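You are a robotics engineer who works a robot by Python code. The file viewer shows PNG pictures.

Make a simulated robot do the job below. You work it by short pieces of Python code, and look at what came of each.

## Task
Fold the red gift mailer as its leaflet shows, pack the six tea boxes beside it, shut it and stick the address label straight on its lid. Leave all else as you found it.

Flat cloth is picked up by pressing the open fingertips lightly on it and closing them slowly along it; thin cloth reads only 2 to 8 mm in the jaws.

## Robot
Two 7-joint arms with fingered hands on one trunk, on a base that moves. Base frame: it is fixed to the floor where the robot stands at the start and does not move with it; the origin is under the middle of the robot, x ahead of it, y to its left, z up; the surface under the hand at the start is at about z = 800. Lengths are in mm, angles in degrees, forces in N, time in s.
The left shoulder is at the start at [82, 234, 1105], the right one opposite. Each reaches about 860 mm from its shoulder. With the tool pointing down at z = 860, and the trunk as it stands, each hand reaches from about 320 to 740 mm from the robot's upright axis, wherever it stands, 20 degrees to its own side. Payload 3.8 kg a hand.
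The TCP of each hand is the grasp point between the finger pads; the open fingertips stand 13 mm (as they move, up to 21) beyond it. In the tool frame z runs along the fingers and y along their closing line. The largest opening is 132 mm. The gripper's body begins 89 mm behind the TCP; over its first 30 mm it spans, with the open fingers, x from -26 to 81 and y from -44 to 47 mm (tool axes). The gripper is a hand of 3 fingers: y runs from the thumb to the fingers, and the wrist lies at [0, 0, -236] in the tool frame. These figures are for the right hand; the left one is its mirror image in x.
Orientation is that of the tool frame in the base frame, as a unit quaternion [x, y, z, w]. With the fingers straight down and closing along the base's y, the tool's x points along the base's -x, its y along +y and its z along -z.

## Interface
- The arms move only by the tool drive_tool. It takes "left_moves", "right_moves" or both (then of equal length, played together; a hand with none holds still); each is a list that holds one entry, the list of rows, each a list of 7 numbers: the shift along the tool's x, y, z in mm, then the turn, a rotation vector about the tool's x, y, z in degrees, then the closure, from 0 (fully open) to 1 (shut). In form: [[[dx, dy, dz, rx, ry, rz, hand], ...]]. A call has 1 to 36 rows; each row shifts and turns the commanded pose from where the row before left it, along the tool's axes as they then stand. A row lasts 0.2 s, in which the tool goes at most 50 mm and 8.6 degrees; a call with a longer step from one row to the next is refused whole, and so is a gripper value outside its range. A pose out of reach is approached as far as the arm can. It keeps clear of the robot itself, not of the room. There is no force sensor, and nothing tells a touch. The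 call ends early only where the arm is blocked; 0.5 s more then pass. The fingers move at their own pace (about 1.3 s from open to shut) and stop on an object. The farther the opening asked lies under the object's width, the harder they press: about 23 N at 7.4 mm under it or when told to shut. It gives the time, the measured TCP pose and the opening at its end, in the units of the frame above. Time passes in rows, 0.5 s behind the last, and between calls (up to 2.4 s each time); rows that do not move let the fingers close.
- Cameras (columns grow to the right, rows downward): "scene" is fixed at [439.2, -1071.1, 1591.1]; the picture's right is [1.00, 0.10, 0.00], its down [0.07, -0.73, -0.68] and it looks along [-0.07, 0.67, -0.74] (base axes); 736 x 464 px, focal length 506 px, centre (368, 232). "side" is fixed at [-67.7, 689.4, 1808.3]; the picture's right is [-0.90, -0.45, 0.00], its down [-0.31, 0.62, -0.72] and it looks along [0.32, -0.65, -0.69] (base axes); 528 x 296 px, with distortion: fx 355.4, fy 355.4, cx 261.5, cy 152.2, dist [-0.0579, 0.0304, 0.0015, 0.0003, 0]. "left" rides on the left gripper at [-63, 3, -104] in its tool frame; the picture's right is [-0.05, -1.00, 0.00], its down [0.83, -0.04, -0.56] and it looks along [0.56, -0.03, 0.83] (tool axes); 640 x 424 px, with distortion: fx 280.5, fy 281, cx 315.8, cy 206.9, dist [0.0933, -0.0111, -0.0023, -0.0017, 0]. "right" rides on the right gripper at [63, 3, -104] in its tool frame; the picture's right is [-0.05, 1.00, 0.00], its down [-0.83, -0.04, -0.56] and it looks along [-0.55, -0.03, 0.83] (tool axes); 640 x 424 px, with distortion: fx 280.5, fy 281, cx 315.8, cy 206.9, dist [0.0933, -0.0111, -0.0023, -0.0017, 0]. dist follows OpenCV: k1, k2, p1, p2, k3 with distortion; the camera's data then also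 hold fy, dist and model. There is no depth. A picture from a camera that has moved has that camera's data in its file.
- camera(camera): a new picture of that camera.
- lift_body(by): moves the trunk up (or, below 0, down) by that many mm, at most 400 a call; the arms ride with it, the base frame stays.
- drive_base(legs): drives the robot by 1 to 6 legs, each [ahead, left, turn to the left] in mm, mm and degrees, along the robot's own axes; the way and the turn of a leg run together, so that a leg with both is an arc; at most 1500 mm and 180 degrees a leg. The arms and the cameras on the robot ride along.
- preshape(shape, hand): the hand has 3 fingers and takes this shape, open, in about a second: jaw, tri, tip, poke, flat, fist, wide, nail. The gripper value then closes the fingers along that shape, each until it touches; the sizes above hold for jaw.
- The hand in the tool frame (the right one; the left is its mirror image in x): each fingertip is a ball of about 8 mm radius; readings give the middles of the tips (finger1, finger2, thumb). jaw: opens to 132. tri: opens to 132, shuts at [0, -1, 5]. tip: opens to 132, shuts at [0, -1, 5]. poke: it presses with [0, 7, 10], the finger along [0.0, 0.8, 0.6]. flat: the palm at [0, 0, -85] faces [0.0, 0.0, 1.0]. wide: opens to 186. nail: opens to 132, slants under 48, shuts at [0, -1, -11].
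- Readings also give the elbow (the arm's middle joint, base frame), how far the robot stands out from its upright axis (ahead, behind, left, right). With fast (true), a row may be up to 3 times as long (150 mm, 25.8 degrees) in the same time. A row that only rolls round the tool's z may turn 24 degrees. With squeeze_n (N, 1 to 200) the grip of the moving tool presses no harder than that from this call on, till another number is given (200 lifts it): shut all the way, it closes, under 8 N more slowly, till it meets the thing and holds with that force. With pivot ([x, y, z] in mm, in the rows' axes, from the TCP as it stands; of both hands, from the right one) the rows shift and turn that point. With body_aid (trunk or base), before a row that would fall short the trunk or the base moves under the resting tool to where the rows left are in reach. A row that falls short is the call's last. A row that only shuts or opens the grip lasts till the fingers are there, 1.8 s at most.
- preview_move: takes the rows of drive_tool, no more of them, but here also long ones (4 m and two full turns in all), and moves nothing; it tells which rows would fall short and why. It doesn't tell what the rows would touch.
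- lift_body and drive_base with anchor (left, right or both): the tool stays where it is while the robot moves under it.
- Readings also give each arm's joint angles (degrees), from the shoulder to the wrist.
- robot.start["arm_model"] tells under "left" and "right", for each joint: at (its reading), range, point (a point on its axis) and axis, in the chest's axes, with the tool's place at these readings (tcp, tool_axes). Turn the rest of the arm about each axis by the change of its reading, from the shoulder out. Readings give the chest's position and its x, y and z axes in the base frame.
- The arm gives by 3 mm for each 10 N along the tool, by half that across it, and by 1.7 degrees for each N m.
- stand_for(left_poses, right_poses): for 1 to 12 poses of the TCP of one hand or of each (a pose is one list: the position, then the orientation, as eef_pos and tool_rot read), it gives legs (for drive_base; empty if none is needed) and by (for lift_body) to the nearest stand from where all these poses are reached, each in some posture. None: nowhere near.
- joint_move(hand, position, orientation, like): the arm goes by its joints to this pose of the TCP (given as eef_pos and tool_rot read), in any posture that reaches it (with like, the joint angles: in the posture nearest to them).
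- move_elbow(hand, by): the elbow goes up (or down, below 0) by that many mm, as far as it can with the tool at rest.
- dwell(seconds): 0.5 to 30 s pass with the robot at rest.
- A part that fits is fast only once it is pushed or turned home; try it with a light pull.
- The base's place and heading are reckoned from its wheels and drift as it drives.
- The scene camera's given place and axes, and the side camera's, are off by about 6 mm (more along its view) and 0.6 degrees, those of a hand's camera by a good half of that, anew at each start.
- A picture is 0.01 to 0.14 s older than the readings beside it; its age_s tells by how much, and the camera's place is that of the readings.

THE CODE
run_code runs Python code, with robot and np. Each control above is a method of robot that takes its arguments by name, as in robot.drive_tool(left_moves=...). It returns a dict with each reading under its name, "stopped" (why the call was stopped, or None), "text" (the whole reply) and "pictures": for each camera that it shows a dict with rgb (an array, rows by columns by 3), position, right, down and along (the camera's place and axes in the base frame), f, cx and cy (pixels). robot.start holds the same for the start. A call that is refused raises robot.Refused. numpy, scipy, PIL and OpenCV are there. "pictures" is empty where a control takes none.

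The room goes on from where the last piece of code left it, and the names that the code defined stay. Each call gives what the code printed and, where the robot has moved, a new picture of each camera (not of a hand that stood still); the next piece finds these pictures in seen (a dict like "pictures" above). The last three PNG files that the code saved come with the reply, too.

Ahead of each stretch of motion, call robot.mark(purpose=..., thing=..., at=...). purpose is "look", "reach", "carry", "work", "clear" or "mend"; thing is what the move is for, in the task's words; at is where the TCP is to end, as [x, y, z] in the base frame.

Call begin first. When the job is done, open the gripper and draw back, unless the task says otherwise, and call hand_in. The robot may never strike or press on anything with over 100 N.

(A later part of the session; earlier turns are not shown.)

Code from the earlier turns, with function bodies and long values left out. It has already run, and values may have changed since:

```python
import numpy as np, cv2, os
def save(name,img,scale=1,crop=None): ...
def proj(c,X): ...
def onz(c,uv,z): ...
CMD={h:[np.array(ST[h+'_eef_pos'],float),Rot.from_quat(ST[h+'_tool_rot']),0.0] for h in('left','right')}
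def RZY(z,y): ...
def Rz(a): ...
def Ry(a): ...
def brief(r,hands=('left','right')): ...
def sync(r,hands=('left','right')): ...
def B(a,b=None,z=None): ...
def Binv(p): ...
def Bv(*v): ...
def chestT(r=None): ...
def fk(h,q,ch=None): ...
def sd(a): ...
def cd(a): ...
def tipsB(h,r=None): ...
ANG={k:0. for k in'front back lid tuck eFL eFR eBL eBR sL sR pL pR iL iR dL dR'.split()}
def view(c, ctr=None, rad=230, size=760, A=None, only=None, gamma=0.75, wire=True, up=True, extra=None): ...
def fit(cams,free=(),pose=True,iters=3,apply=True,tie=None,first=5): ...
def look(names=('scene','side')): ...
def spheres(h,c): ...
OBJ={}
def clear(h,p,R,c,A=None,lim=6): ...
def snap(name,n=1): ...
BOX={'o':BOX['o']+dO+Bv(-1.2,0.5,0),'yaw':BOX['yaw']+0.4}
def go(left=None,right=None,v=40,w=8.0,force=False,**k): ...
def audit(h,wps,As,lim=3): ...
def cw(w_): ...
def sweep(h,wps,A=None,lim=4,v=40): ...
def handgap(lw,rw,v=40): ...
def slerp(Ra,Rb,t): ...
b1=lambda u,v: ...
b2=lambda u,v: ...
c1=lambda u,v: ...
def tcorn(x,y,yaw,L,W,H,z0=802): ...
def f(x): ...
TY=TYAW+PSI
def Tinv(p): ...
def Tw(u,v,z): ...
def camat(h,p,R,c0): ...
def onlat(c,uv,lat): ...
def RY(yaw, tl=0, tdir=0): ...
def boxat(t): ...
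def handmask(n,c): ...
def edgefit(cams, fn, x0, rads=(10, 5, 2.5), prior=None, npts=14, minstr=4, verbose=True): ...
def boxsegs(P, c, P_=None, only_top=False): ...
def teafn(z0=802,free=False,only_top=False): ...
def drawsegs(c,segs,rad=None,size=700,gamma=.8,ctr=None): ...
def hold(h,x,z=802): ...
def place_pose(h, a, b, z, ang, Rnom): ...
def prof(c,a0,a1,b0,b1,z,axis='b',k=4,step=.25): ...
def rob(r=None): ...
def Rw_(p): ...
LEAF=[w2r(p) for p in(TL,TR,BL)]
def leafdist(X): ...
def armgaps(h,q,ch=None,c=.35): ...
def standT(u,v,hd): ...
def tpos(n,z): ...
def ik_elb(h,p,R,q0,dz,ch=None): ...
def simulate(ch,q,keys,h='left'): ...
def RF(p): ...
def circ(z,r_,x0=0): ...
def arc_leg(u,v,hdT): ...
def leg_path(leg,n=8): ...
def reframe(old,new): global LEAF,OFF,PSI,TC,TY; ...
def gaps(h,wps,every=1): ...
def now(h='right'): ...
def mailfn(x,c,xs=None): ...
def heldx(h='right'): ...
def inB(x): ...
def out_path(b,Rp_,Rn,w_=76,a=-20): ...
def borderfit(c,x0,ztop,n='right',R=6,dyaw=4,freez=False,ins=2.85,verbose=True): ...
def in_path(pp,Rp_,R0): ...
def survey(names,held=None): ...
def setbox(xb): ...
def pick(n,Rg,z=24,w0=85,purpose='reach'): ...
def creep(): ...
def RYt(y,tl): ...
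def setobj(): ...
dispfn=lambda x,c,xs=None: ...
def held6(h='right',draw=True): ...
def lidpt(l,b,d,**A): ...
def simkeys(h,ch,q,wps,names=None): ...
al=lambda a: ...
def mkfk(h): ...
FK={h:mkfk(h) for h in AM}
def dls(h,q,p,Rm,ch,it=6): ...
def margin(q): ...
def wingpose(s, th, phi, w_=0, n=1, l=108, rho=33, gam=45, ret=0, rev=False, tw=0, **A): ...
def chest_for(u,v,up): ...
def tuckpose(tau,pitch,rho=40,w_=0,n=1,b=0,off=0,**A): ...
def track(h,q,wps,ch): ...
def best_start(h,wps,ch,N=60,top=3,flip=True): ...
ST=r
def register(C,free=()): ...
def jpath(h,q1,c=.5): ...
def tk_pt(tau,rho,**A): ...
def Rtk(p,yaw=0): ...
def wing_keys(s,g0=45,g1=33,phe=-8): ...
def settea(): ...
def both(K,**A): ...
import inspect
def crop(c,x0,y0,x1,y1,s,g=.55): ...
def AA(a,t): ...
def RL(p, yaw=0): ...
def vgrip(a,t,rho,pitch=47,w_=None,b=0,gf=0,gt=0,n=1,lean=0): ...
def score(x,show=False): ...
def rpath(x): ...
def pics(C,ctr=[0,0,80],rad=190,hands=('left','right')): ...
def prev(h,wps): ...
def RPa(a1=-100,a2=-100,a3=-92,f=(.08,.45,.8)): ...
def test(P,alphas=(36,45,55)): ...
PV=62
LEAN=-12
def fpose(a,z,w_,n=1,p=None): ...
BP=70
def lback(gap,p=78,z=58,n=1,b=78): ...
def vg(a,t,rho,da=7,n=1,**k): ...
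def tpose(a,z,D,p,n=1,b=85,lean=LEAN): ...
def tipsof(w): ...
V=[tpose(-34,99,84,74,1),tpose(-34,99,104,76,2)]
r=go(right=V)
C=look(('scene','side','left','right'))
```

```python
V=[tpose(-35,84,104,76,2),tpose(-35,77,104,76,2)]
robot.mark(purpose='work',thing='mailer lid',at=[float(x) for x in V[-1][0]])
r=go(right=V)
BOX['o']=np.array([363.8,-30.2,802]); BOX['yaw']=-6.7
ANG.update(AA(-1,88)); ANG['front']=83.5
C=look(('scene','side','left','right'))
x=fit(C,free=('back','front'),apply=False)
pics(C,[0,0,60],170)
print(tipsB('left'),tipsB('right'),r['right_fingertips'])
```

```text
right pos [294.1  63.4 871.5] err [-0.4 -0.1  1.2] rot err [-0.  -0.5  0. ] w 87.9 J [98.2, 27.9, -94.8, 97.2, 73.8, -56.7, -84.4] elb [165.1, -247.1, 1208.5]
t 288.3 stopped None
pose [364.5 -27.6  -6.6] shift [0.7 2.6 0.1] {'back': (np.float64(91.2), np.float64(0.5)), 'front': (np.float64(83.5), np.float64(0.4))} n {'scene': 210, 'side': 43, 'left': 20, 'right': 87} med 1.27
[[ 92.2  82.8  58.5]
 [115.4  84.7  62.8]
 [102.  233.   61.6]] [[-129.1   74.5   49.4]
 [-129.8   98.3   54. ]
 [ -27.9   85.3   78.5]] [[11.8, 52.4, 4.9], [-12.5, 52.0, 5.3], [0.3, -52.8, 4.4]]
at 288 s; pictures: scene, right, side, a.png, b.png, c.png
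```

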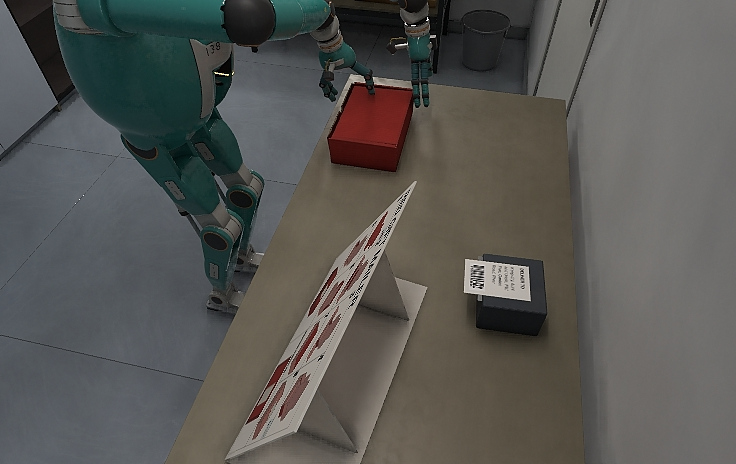

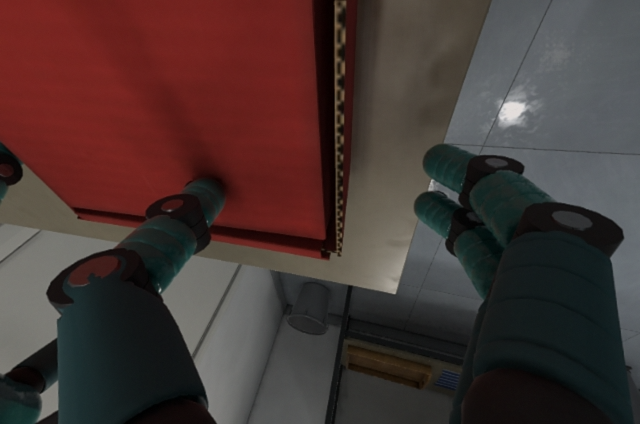

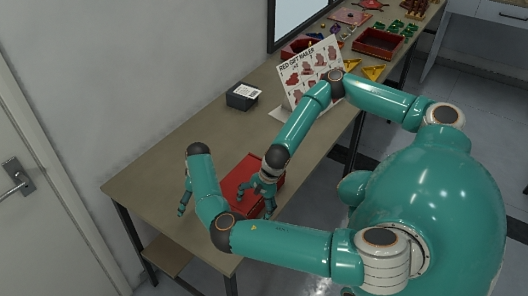

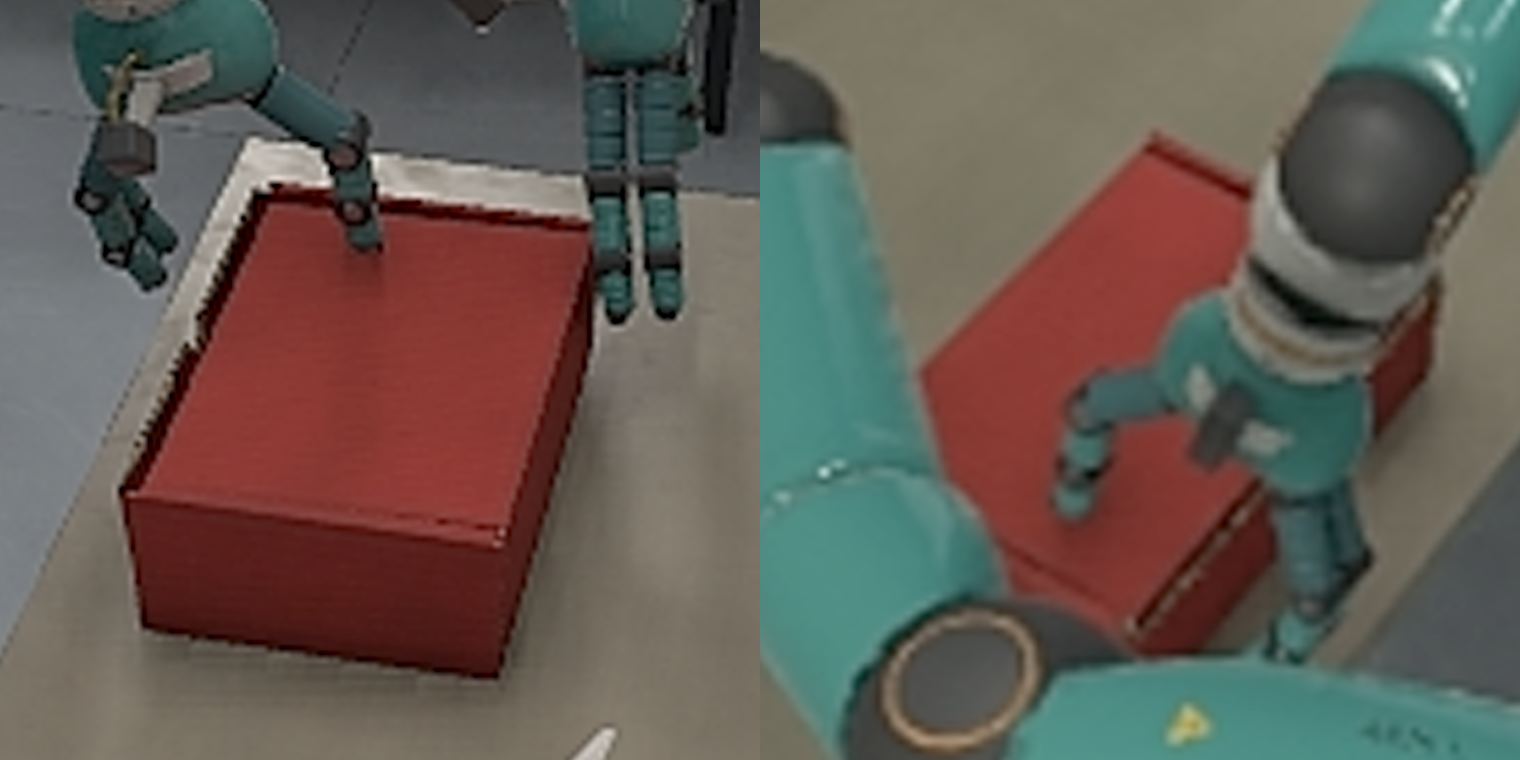

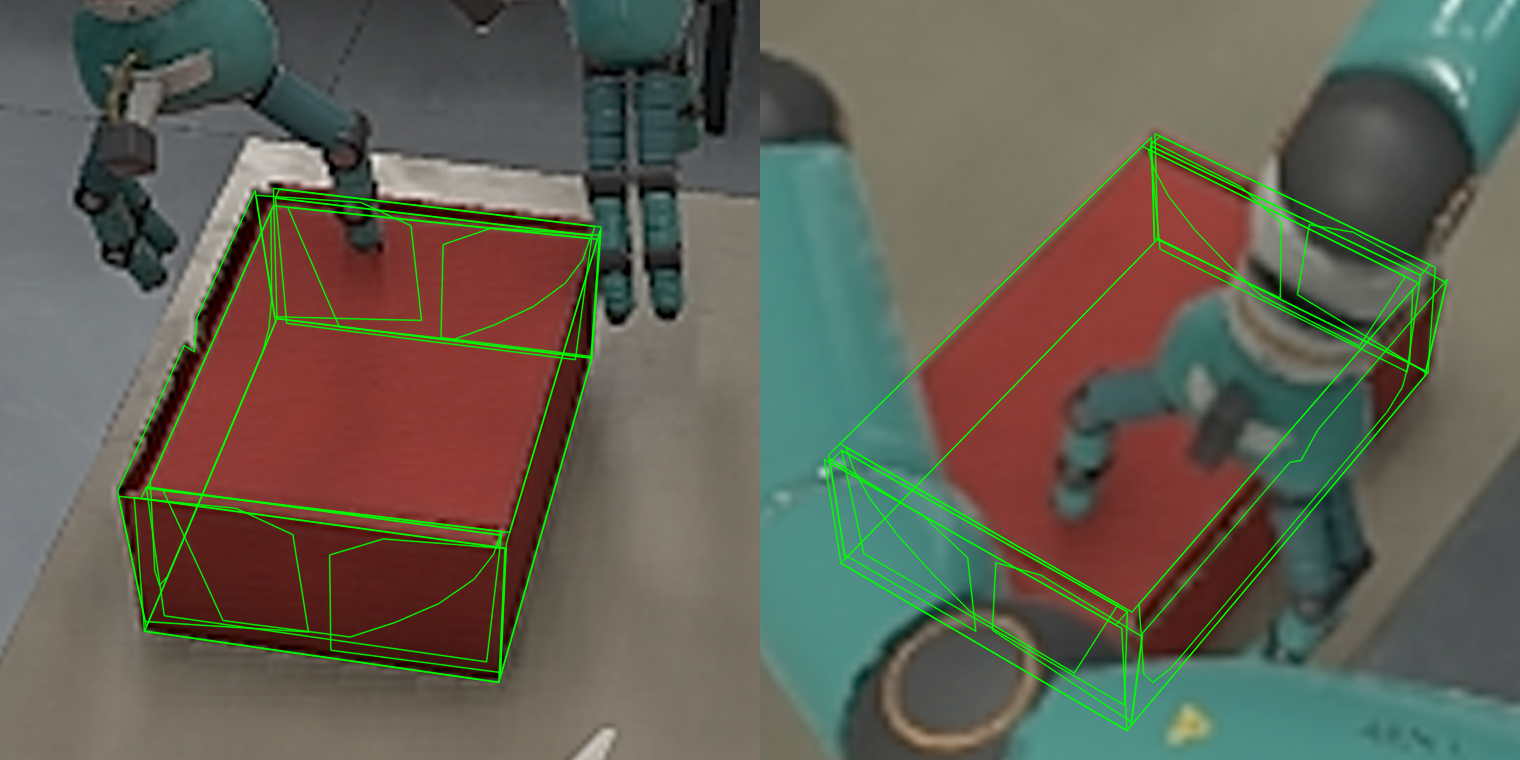

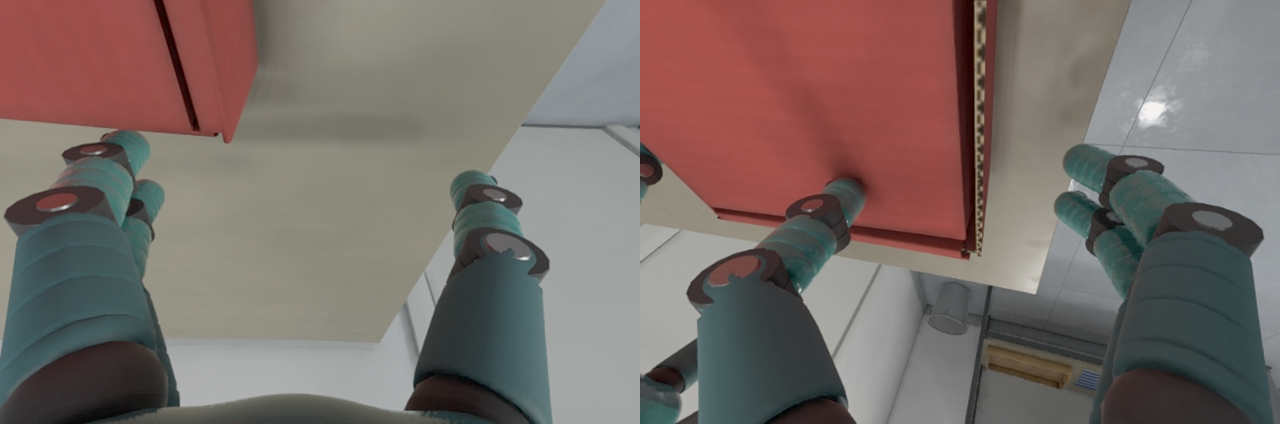

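```python
Cs=snap('scene',10); Cd=snap('side',10)
def cropi(im,x0,y0,x1,y1,s,g=.8): return (255*(np.clip(cv2.resize(im[y0:y1,x0:x1],None,fx=s,fy=s,interpolation=cv2.INTER_CUBIC),0,255)/255.)**g).astype(np.uint8)
save('a.png',np.hstack([cropi(Cs['rgb'],450,240,560,345,7.2)[:756],cropi(Cd['rgb'],215,70,270,122,14.6)[:756]]))
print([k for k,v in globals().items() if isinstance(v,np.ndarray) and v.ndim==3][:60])
import os; print(os.getcwd(),os.listdir('.')[:50])
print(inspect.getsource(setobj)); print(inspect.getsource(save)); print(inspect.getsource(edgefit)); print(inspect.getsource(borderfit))
```

```text
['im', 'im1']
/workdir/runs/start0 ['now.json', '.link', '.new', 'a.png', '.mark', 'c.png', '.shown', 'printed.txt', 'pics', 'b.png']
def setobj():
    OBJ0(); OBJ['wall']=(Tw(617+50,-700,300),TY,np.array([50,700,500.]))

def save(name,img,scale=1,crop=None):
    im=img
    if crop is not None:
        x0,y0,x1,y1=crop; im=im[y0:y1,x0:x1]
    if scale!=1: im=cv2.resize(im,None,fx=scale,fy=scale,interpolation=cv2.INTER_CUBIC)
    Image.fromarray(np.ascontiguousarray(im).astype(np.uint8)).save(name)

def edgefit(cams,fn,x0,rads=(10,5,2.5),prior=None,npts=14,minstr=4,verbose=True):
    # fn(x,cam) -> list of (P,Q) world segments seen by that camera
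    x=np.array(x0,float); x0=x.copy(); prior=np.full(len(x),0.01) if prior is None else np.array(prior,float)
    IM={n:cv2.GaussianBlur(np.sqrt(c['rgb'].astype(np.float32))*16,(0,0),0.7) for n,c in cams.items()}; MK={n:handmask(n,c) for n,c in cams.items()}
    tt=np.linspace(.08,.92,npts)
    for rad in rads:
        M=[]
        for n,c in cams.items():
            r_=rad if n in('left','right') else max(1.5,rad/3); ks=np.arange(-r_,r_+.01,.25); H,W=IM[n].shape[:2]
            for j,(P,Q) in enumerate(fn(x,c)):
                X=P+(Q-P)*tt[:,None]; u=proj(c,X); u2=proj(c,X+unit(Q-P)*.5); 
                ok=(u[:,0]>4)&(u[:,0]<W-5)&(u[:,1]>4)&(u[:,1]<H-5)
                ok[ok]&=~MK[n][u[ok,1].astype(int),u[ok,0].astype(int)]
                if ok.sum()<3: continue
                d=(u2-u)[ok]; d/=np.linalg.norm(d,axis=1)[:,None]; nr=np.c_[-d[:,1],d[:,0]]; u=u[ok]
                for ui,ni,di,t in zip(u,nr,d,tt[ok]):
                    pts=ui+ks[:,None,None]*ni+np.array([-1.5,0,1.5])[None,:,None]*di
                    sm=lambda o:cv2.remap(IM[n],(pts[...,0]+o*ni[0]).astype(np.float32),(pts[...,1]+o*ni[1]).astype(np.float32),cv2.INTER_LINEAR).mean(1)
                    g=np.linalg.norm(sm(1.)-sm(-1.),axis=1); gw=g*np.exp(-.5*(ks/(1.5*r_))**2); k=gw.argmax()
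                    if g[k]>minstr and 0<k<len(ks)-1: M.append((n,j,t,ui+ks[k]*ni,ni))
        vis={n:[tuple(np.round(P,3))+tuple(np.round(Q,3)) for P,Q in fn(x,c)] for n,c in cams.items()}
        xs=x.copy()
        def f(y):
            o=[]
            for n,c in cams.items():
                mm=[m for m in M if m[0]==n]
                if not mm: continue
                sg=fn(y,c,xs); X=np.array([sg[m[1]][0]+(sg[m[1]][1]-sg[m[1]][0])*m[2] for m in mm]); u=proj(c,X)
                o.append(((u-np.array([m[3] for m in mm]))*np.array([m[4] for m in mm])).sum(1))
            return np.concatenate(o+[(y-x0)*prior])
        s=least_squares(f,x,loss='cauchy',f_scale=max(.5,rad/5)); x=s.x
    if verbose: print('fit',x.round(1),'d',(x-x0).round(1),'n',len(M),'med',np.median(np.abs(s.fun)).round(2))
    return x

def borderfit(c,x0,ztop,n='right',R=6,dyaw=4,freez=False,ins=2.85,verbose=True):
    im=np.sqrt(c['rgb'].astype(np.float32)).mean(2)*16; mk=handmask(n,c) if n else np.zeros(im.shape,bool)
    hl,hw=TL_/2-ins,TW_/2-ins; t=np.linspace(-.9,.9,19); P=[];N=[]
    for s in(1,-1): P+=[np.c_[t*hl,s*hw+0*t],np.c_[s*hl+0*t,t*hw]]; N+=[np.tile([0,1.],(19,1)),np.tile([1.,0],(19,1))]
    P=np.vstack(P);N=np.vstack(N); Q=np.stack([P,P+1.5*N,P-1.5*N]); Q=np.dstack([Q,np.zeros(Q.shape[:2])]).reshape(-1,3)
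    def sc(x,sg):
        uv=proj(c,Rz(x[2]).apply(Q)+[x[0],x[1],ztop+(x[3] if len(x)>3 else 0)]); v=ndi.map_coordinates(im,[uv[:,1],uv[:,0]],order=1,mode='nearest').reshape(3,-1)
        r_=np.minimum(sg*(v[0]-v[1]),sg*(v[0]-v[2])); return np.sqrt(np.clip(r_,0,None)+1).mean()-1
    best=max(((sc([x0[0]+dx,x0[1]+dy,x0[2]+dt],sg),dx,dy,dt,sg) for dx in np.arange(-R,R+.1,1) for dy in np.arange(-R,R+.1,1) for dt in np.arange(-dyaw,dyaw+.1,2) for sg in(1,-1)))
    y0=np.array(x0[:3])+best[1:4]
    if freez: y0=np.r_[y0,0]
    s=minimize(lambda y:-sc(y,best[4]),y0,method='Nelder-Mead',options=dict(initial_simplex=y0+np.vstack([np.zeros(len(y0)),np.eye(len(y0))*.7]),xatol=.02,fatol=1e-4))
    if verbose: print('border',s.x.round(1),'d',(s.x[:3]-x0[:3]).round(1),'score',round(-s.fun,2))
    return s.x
at 288 s; pictures: a.png
```

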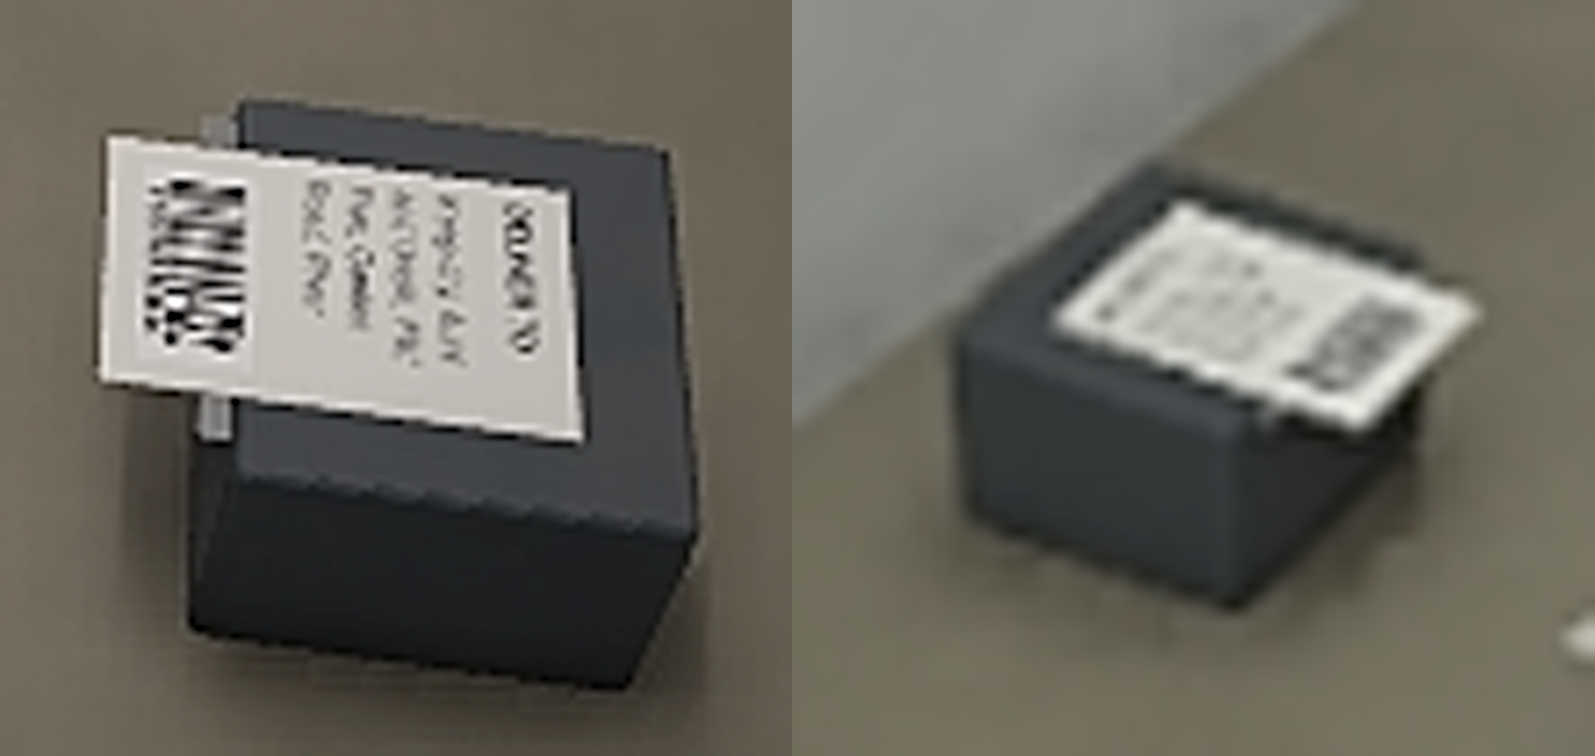

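```python
fit({'scene':Cs,'side':Cd},apply=False)
pxs=[(450+(x+.5)/7.2-.5,240+(y+.5)/7.2-.5) for x,y in((108,137),(571,189),(582,440),(103,380))]
pxd=[(215+(x-792+.5)/14.6-.5,70+(y+.5)/14.6-.5) for x,y in((1355,432),(1048,320),(1178,200),(1484,308))]
for a,b in zip(pxs,pxd): print(Tinv(onz(Cs,a,802+75.5)).round(1),Tinv(onz(Cd,b,802+75.5)).round(1))
for x,y in((203,116),(236,119),(229,440),(197,437),(240,100),(236,472),(698,528),(668,150)): print(Tinv(onz(Cs,(450+(x+.5)/7.2-.5,240+(y+.5)/7.2-.5),802+74)).round(1),end=' ')
print(); print('box',Tinv(B(0,0,0)).round(1),BOX['yaw']-TY,'robot',Tinv(rob()[0]).round(1),rob()[1]-TY)
```

```text
pose [364.1 -30.6  -6.6] shift [ 0.3 -0.4  0.1] {} n {'scene': 214, 'side': 44} med 0.59
[ 399.8 -701.1   75.5] [ 401.6 -696.5   75.5]
[ 514.8 -692.5   75.5] [ 517.1 -691.6   75.5]
[ 518.5 -769.5   75.5] [ 524.6 -770.6   75.5]
[ 406.  -777.    75.5] [ 406.9 -775.2   75.5]
[ 422.9 -687.6   74. ] [ 431.2 -686.7   74. ] [ 437.1 -786.8   74. ] [ 429.6 -787.6   74. ] [ 431.7 -680.1   74. ] [ 439.4 -795.6   74. ] [ 545.5 -787.6   74. ] [ 538.9 -672.9   74. ] 
box [ 137.8 -285.5    0. ] 0.17847949878796765 robot [-384.7 -278.9 -802. ] 0.3784794987879678
at 288 s; pictures: none, as the robot has not moved
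```

```python
LAB=dict(o=Tw(460.5,-734.5,75.5),yaw=TY+4.0)
def Lw(x,y,z): return LAB['o']+Rz(LAB['yaw']).apply([x,y,z])
def Rgrip(psi,p): return Rz(psi)*RZY([cd(p),0,-sd(p)],[sd(p),0,cd(p)])   # thumb below
GP=np.array([-45,24,0.]); PSI_G=-38; PIT=18
def pick(back=0,up=0,w_=0,n=1):
    R=Rz(LAB['yaw'])*Rgrip(PSI_G,PIT); d=Rz(LAB['yaw']+PSI_G).apply([1,0,0])
    return (Lw(*GP)-d*back+[0,0,up]-R.apply([0,-.5,4.5]),R,cw(w_),n)
def place(slope=12,up=0,w_=0,n=1):
    Rl=Rz(BOX['yaw'])*Ry(slope); far=B(57.5,-20,74.5+up); R=Rl*Rgrip(PSI_G,PIT)
    return (far+Rl.apply(GP-[57.5,0,0])-R.apply([0,-.5,4.5]),R,cw(w_),n)
u0,v0=Tinv(rob()[0])[:2]; qL=np.array(ST['left_joint angles'])
for du,dv,hd in((0,0,-55),(0,0,-65),(40,-40,-50),(70,-40,-45),(90,-60,-40),(100,-120,-30),(120,-160,-20)):
    ch,T,M=standT(u0+du,v0+dv,hd); o,_=rob(); o2=T(o); Ti=lambda p:o+M.inv().apply(np.array(p)-o2)
    K=[pick(70,35),pick(35,0),pick(0),pick(30,50)]; Kr=[(Ti(p),M.inv()*R,c) for p,R,c,n in K]
    P=[tuple(CMD['left']),(CMD['left'][0]+[0,30,60],slerp(CMD['left'][1],Kr[0][1],.15),0)]+Kr
    mg,Q=track('left',qL,P,chestT()); mg2,Q2=track('left',Q[-1],[Kr[-1],place(12,50),place(12)],chestT())
    print((du,dv,hd),'mg',round(mg),round(mg2),'q4min',Q[:,3].min().round(),Q[-3].round().astype(int),Q2[-1].round().astype(int),'pre',Tinv(Kr[0][0]).round(),'elb',Tinv(FK['left'](Q[-3],ch)[2][3]).round())
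```

```text
(0, 0, -55) mg -31 -103 q4min -28.0 [ 72  20 -13   4 -56 -12  92] [ 120  -13    3  -96 -198  -64  214] pre [358. 104. 112.] elb [  27. -388.  281.]
(0, 0, -65) mg 37 20 q4min 45.0 [ 50  40 -27  45 -19 -32  78] [ 40  39 -52 119  14 -47  49] pre [280. 227. 112.] elb [  84. -330.  215.]
(40, -40, -50) mg 37 20 q4min 43.0 [ 57  25 -31  43 -23 -31  74] [ 38  38 -49 119  16 -48  45] pre [332.  33. 112.] elb [  80. -331.  210.]
(70, -40, -45) mg 37 20 q4min 42.0 [ 60  19 -34  42 -25 -33  76] [ 38  37 -48 119  16 -48  44] pre [335. -52. 112.] elb [  88. -326.  210.]
(90, -60, -40) mg 37 20 q4min 46.0 [ 59  16 -36  46 -25 -35  74] [ 37  37 -48 119  16 -48  44] pre [ 324. -114.  112.] elb [  93. -322.  202.]
(100, -120, -30) mg 34 20 q4min 51.0 [ 58  12 -36  51 -23 -33  66] [ 36  36 -47 119  17 -49  41] pre [ 303. -192.  112.] elb [  76. -328.  189.]
(120, -160, -20) mg 28 21 q4min 52.0 [ 58   5 -37  52 -21 -30  60] [ 35  35 -45 119  17 -49  39] pre [ 275. -283.  112.] elb [  61. -338.  183.]
at 288 s; pictures: none, as the robot has not moved
```

```python
save('a.png',cropi(Cs['rgb'],320,170,480,350,4.4))
for uv in((408,318),(358,303),(427,287),(394,279)): print(uv,Tinv(onz(Cs,uv,804)).round())
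print([Tinv(p).round() for p in LEAF],Tinv(OBJ['disp'][0]).round(),OBJ['disp'][1]-TY,OBJ['disp'][2])
def lclear(p,R,c):
    S_,N=spheres('left',c); W=R.apply(S_[:,:3])+p; d=leafdist(W)-S_[:,3]; i=d.argmin()
    X=Rz(-LAB['yaw']).apply(W-LAB['o']); e=np.abs(X-[-30,0,-3.5])-[4,50,3]; db=np.linalg.norm(np.maximum(e,0),axis=1)-S_[:,3]; j=db.argmin()
    return dict(leaf=(N[i],int(d[i])),bar=(N[j],round(db[j],1)),**clear('left',p,R,c,lim=15))
PSI_G=-42
def pickat(dx,dy,dz,w_=0,n=1):
    p,R,c,n=pick(0,0,w_,n); return (p+Rz(LAB['yaw']).apply([dx,dy,dz]),R,c,n)
for k in((-30,85,25,30),(-18,35,0,30),(0,0,0,30),(0,0,0,0),(-15,10,15,0),(-20,70,50,0)):
    w=pickat(*k); print(k,lclear(*w[:3]),'cam',Tinv(w[0]+w[1].apply([-63,3,-104])).round())
for sl in(10,12,14): print(sl,clear('left',*place(sl)[:3],A=AA(0,88),lim=12))
```

```text
(408, 318) [ 316. -802.    2.]
(358, 303) [ 219. -791.    2.]
(427, 287) [ 340. -725.    2.]
(394, 279) [ 274. -720.    2.]
[array([ 297., -718.,  266.]), array([  234., -1120.,   266.]), array([ 156., -694.,   -2.])] [ 492. -734.   37.] 3.0 [56.  58.  37.5]
(-30, 85, 25, 30) {'leaf': ('cam', 73), 'bar': ('thtip', np.float64(70.0))} cam [ 259. -618.  137.]
(-18, 35, 0, 30) {'leaf': ('cam', 42), 'bar': ('f2tip', np.float64(21.9))} cam [ 274. -667.  112.]
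(0, 0, 0, 30) {'leaf': ('cam', 48), 'bar': ('thtip', np.float64(13.5))} cam [ 295. -700.  112.]
(0, 0, 0, 0) {'leaf': ('cam', 48), 'bar': ('f2tip', np.float64(-3.0)), 'disp': 'f2tip 4'} cam [ 295. -700.  112.]
(-15, 10, 15, 0) {'leaf': ('cam', 29), 'bar': ('f2tip', np.float64(17.7))} cam [ 279. -692.  127.]
(-20, 70, 50, 0) {'leaf': ('cam', 60), 'bar': ('thtip', np.float64(63.4))} cam [ 270. -632.  162.]
10 {'front': 'thp -2', 'lid': 'thm -0', 'tuck': 'thm -0'}
12 {'front': 'thp 3', 'lid': 'thm 5', 'tuck': 'thm 5'}
14 {'front': 'thp 9', 'lid': 'thm 9', 'tuck': 'thm 9'}
at 288 s; pictures: a.png
```

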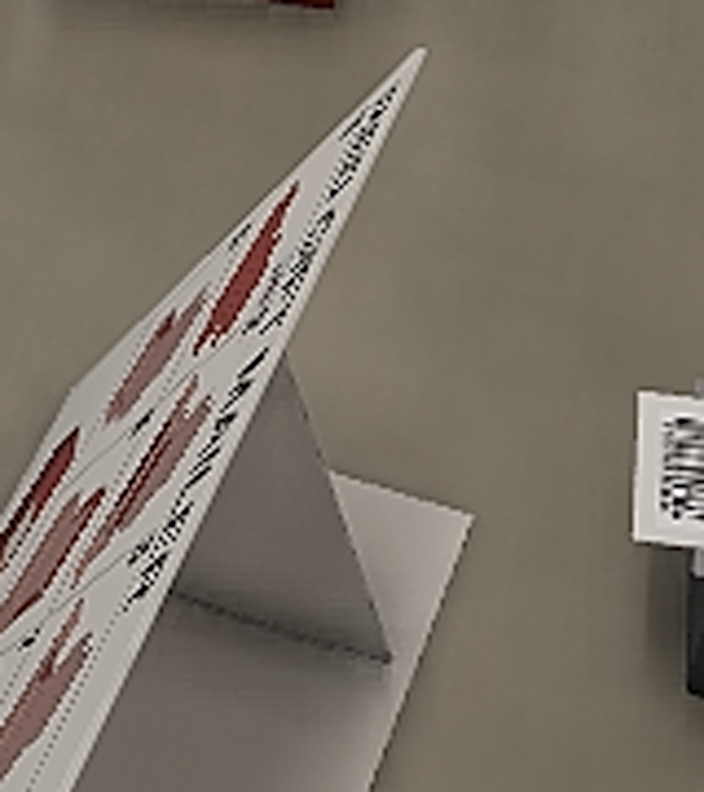

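```python
PIT=16
STAND=(u0+70,v0-40,-45); ch,T,M=standT(*STAND); o,_=rob(); o2=T(o); Ti=lambda p:o+M.inv().apply(np.array(p)-o2)
pre=pickat(-35,120,40,30); preR=(Ti(pre[0]),M.inv()*pre[1],pre[2]); print(Tinv(preR[0]).round(),Binv(preR[0]).round())
pl,Rl=CMD['left'][:2]
lw=[(pl+Bv(18,15,45),slerp(Rl,preR[1],.1),cw(110),2),(B(135,235,125),slerp(Rl,preR[1],.5),cw(50),6),preR+(7,)]
pr,Rr=CMD['right'][:2]; RREST=Rtk(66)*Ry(-15)
rw=[(pr+[0,0,30],Rr,cw(87),2),(B(-70,20,150),slerp(Rr,RREST,.5),cw(50),2),(B(-55,-110,165),RREST,cw(6),4)]
sweep('left',lw,lim=10); sweep('right',rw[:],lim=6); print(handgap(lw,rw)); prev('left',lw); prev('right',rw)
mg,Q=track('left',qL,[tuple(CMD['left'])]+lw,chestT()); print(mg,Q[-1].round())
```

```text
[290.  13. 117.] [153. 298. 117.]
[ 80.  89. 113. 144. 180. 216. 253. 285. 289. 293. 297. 301. 306. 311.
 316.]
15 every row is in reach
8 every row is in reach
37.16561971643163 [ 36.  34. -25.  90. -13. -46.  57.]
at 288 s; pictures: scene, side
```

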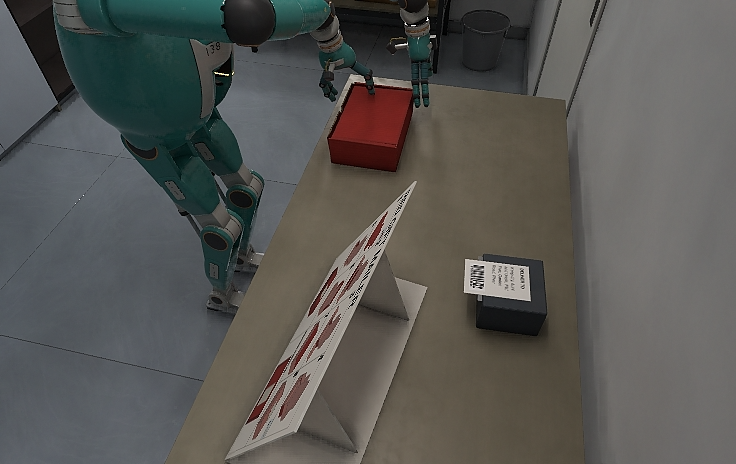

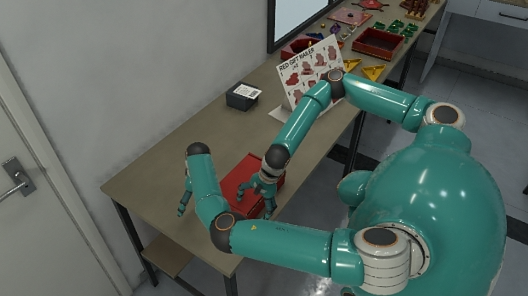

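```python
robot.mark(purpose='clear',thing='mailer lid',at=[float(x) for x in rw[-1][0]])
r=go(left=lw,right=rw)
C=look(('scene','side','left','right'))
ANG.update(AA(2,88))
x=fit(C,free=('back','front'),apply=False)
pics(C,[0,0,60],170)
leg=arc_leg(*STAND); print(leg)
for o2_,ch_ in leg_path(leg):
    print([ {k:int(v) for k,v in armgaps(h,np.array(ST[h+'_joint angles']),ch_).items()} for h in('left','right')],Tinv(fk('left',np.array(ST['left_joint angles']),ch_)[2][3]).round())
```

```text
left pos [550.9 247.4 921. ] err [ 0.2 -0.9  1.8] rot err [ 0.1  0.  -0.2] w 31.1 J [35.4, 34.2, -24.3, 90.1, -12.6, -45.6, 56.8] elb [75.0, 408.0, 953.2]
right pos [ 296.2 -132.8  967.8] err [-0.1  0.2  0.8] rot err [-0.2 -0.  -0.2] w 5.5 J [100.1, 67.7, -94.5, 122.1, 72.2, -51.0, -98.5] elb [58.2, -428.3, 1271.8]
t 292.3 stopped None
pose [362.1 -28.4  -7.4] shift [-1.7  1.8 -0.7] {'back': (np.float64(88.6), np.float64(0.3)), 'front': (np.float64(85.3), np.float64(0.5))} n {'scene': 244, 'side': 245, 'left': 0, 'right': 87} med 1.44
[82.07321702518132, -10.70915470300042, -45.37847949878797]
[{'armleaf': 606, 'handleaf': 562, 'armlid': 104, 'handlid': 67}, {'armleaf': 346, 'handleaf': 261, 'armlid': 272, 'handlid': 66}] [-151.   95.  150.]
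[{'armleaf': 552, 'handleaf': 500, 'armlid': 73, 'handlid': 51}, {'armleaf': 337, 'handleaf': 228, 'armlid': 288, 'handlid': 92}] [-105.   68.  150.]
[{'armleaf': 497, 'handleaf': 437, 'armlid': 57, 'handlid': 41}, {'armleaf': 335, 'handleaf': 193, 'armlid': 309, 'handlid': 128}] [-62.  37. 150.]
[{'armleaf': 440, 'handleaf': 372, 'armlid': 47, 'handlid': 49}, {'armleaf': 340, 'handleaf': 172, 'armlid': 332, 'handlid': 167}] [-23.   2. 150.]
[{'armleaf': 383, 'handleaf': 306, 'armlid': 37, 'handlid': 52}, {'armleaf': 352, 'handleaf': 168, 'armlid': 358, 'handlid': 208}] [ 14. -37. 150.]
[{'armleaf': 325, 'handleaf': 239, 'armlid': 29, 'handlid': 54}, {'armleaf': 370, 'handleaf': 183, 'armlid': 386, 'handlid': 249}] [ 46. -80. 150.]
[{'armleaf': 267, 'handleaf': 172, 'armlid': 20, 'handlid': 57}, {'armleaf': 392, 'handleaf': 206, 'armlid': 414, 'handlid': 290}] [  73. -125.  150.]
[{'armleaf': 210, 'handleaf': 105, 'armlid': 10, 'handlid': 81}, {'armleaf': 416, 'handleaf': 233, 'armlid': 444, 'handlid': 331}] [  97. -173.  150.]
at 292 s; pictures: scene, right, left, side, a.png, b.png, c.png
```

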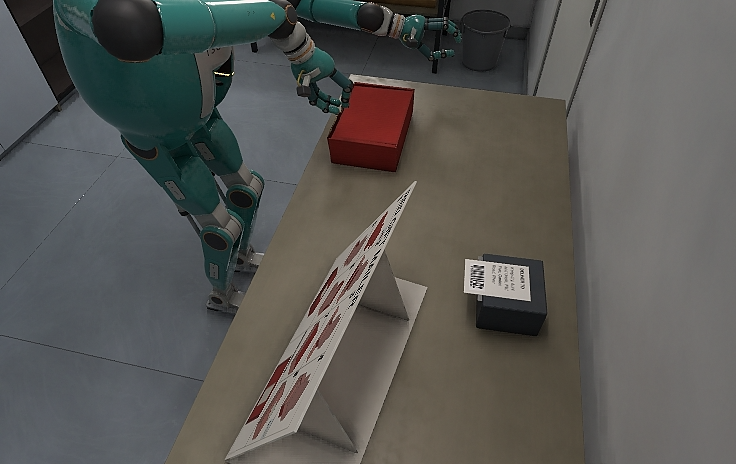

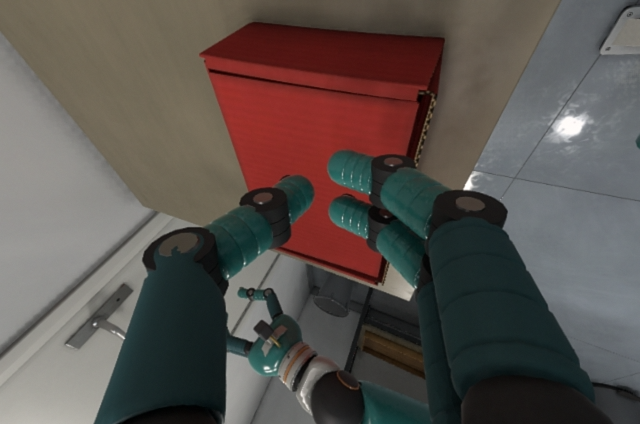

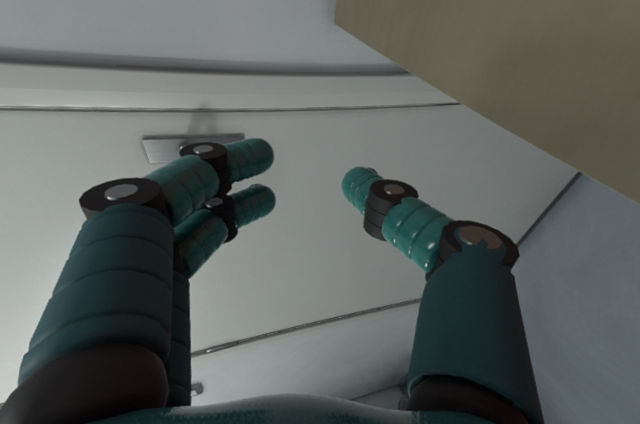

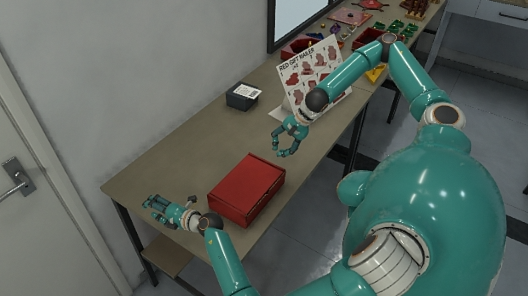

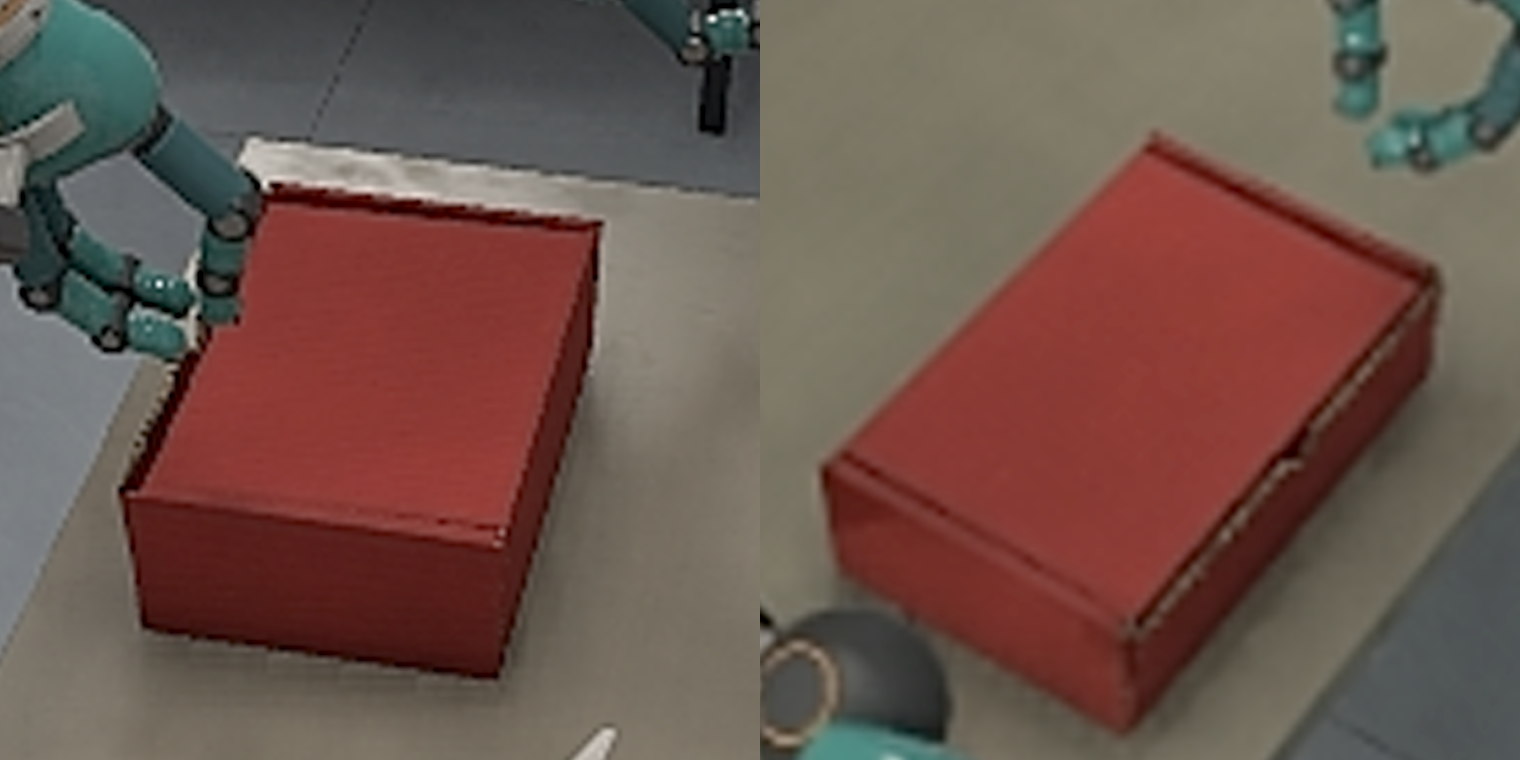

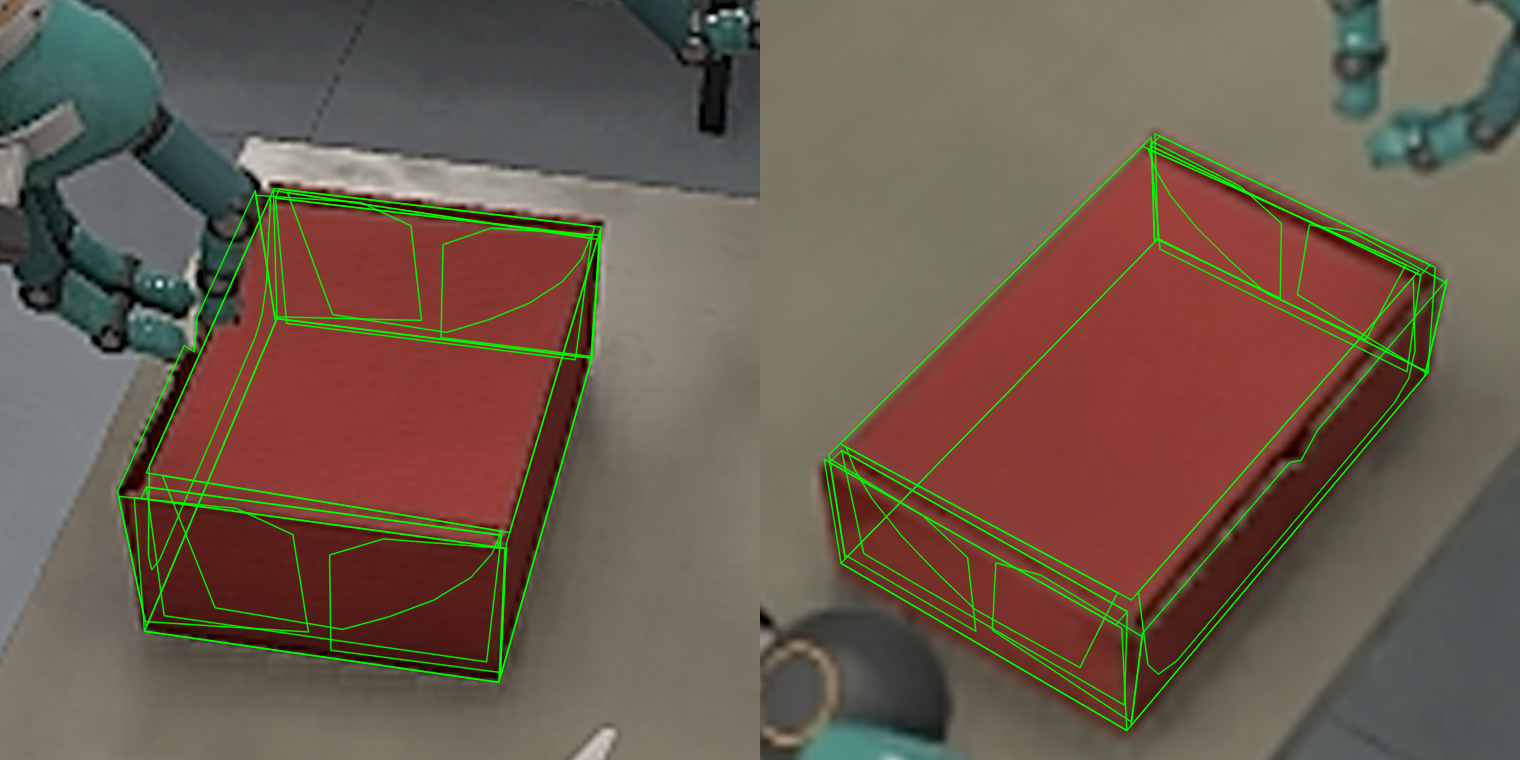

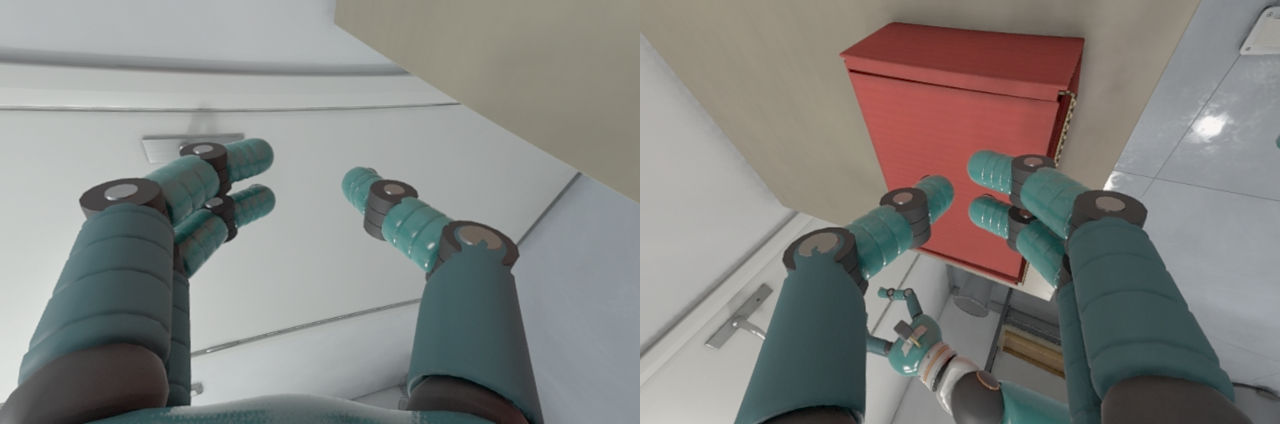

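```python
ANG.update(AA(-1.5,88))
qL=np.array(ST['left_joint angles']); ch,T,M=standT(*STAND)
for dz in(0,40,60):
    q=ik_elb('left',CMD['left'][0],CMD['left'][1],qL,dz) if dz else qL
    g=min(armgaps('left',q,c_)['armlid'] for _,c_ in leg_path(leg))
    P=[pre,pickat(-18,40,0),pickat(0,0,0),pickat(-10,10,25),pickat(-25,90,55)]
    mg,Q=track('left',q,P,ch); g2=min(armgaps('left',x,ch)['armlid'] for x in Q); gl=min(armgaps('left',x,ch)['armleaf'] for x in Q)
    g3=min(armgaps('left',Q[-1],c_)['armlid'] for _,c_ in leg_path(leg))
    e=P[-1]; mg2,Q2=track('left',Q[-1],[(Ti(e[0]),M.inv()*e[1],0),place(14,50),place(14)],chestT())
    print(dz,q.round(),'gap turn',int(g),'pick',int(g2),'leaf',int(gl),'back',int(g3),'mg',int(mg),int(mg2),'j6',Q[:,5].max().round(),Q2[:,5].max().round(),'q4',Q[:,3].min().round(),Q2[-1].round(),Tinv(FK['left'](Q2[-1],chestT())[2][3]).round())
```

```text
0 [ 35.  34. -24.  90. -13. -46.  57.] gap turn 17 pick 16 leaf 87 back 26 mg 40 21 j6 -27.0 -44.0 q4 45.0 [ 36.  38. -45. 118.  24. -44.  37.] [-204.  127.  154.]
40 [ 41.  44. -38.  91. -13. -48.  73.] gap turn 57 pick 39 leaf 87 back 64 mg 42 21 j6 -30.0 -40.0 q4 45.0 [ 45.  45. -56. 118.  17. -40.  53.] [-173.  147.  198.]
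60 [ 44.  47. -45.  91. -13. -50.  79.] gap turn 61 pick 44 leaf 87 back 76 mg 42 20 j6 -31.0 -38.0 q4 45.0 [ 49.  47. -61. 118.  14. -38.  60.] [-161.  152.  217.]
at 292 s; pictures: none, as the robot has not moved
```

```python
robot.mark(purpose='reach',thing='address label',at=[float(x) for x in pre[0]])
r=robot.move_elbow(hand='left',by=50); ST=r; print(r['stopped'],r['left_joint angles'],r['left_elbow'])
OLDST=dict(pos=rob()[0].copy(),hd=rob()[1],BOX=dict(BOX))
r=robot.drive_base(legs=[leg]); ST=r; sync(r); print(r['stopped'],r['robot x, y, heading'],Tinv(rob()[0]).round(),rob()[1]-TY)
brief(r); print('pre err',(CMD['left'][0]-pre[0]).round(1))
C=look(('scene','side','left','right'))
def labpts(): return np.array([Lw(x,y,0) for x,y in((-57.5,38.5),(57.5,38.5),(57.5,-38.5),(-57.5,-38.5))])
def over(c,polys,s=2,crop=None,g=.7):
    im=np.ascontiguousarray((255*(cv2.resize(c['rgb'],None,fx=s,fy=s,interpolation=cv2.INTER_CUBIC)/255.)**g).astype(np.uint8))
    for P in polys:
        P=np.vstack([np.linspace(P[i],P[(i+1)%len(P)],6) for i in range(len(P))]); uv=proj(c,P)
        if (uv[:,0]>-5e3).all(): cv2.polylines(im,[(((uv+.5)*s-.5)*8).astype(np.int32)],True,(0,255,0),1,cv2.LINE_AA,3)
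    if crop: x0,y0,x1,y1=[int(t*s) for t in crop]; im=im[y0:y1,x0:x1]
    return im
save('a.png',over(C['left'],[labpts()]))
```

```text
None [43.1, 45.7, -42.5, 90.3, -12.8, -48.9, 76.9] [102.2, 444.9, 1005.6]
None [-91.1, -6.3, -50.8] [-317. -316. -802.] -43.92152050121203
left pos [ 555.8 -352.3  918.8] err [0. 0. 0.] rot err [0. 0. 0.] w 31.1 J [43.0, 45.7, -42.4, 90.4, -12.6, -48.9, 76.7] elb [370.9, 104.7, 1004.8]
right pos [ 107.1 -446.4  967.1] err [0. 0. 0.] rot err [0. 0. 0.] w 5.5 J [99.9, 67.6, -94.5, 122.0, 72.2, -50.9, -98.5] elb [-267.1, -491.3, 1273.5]
t 296.0 stopped None
pre err [ 1.1 11.5 -0.4]
at 296 s; pictures: scene, right, left, side, a.png
```

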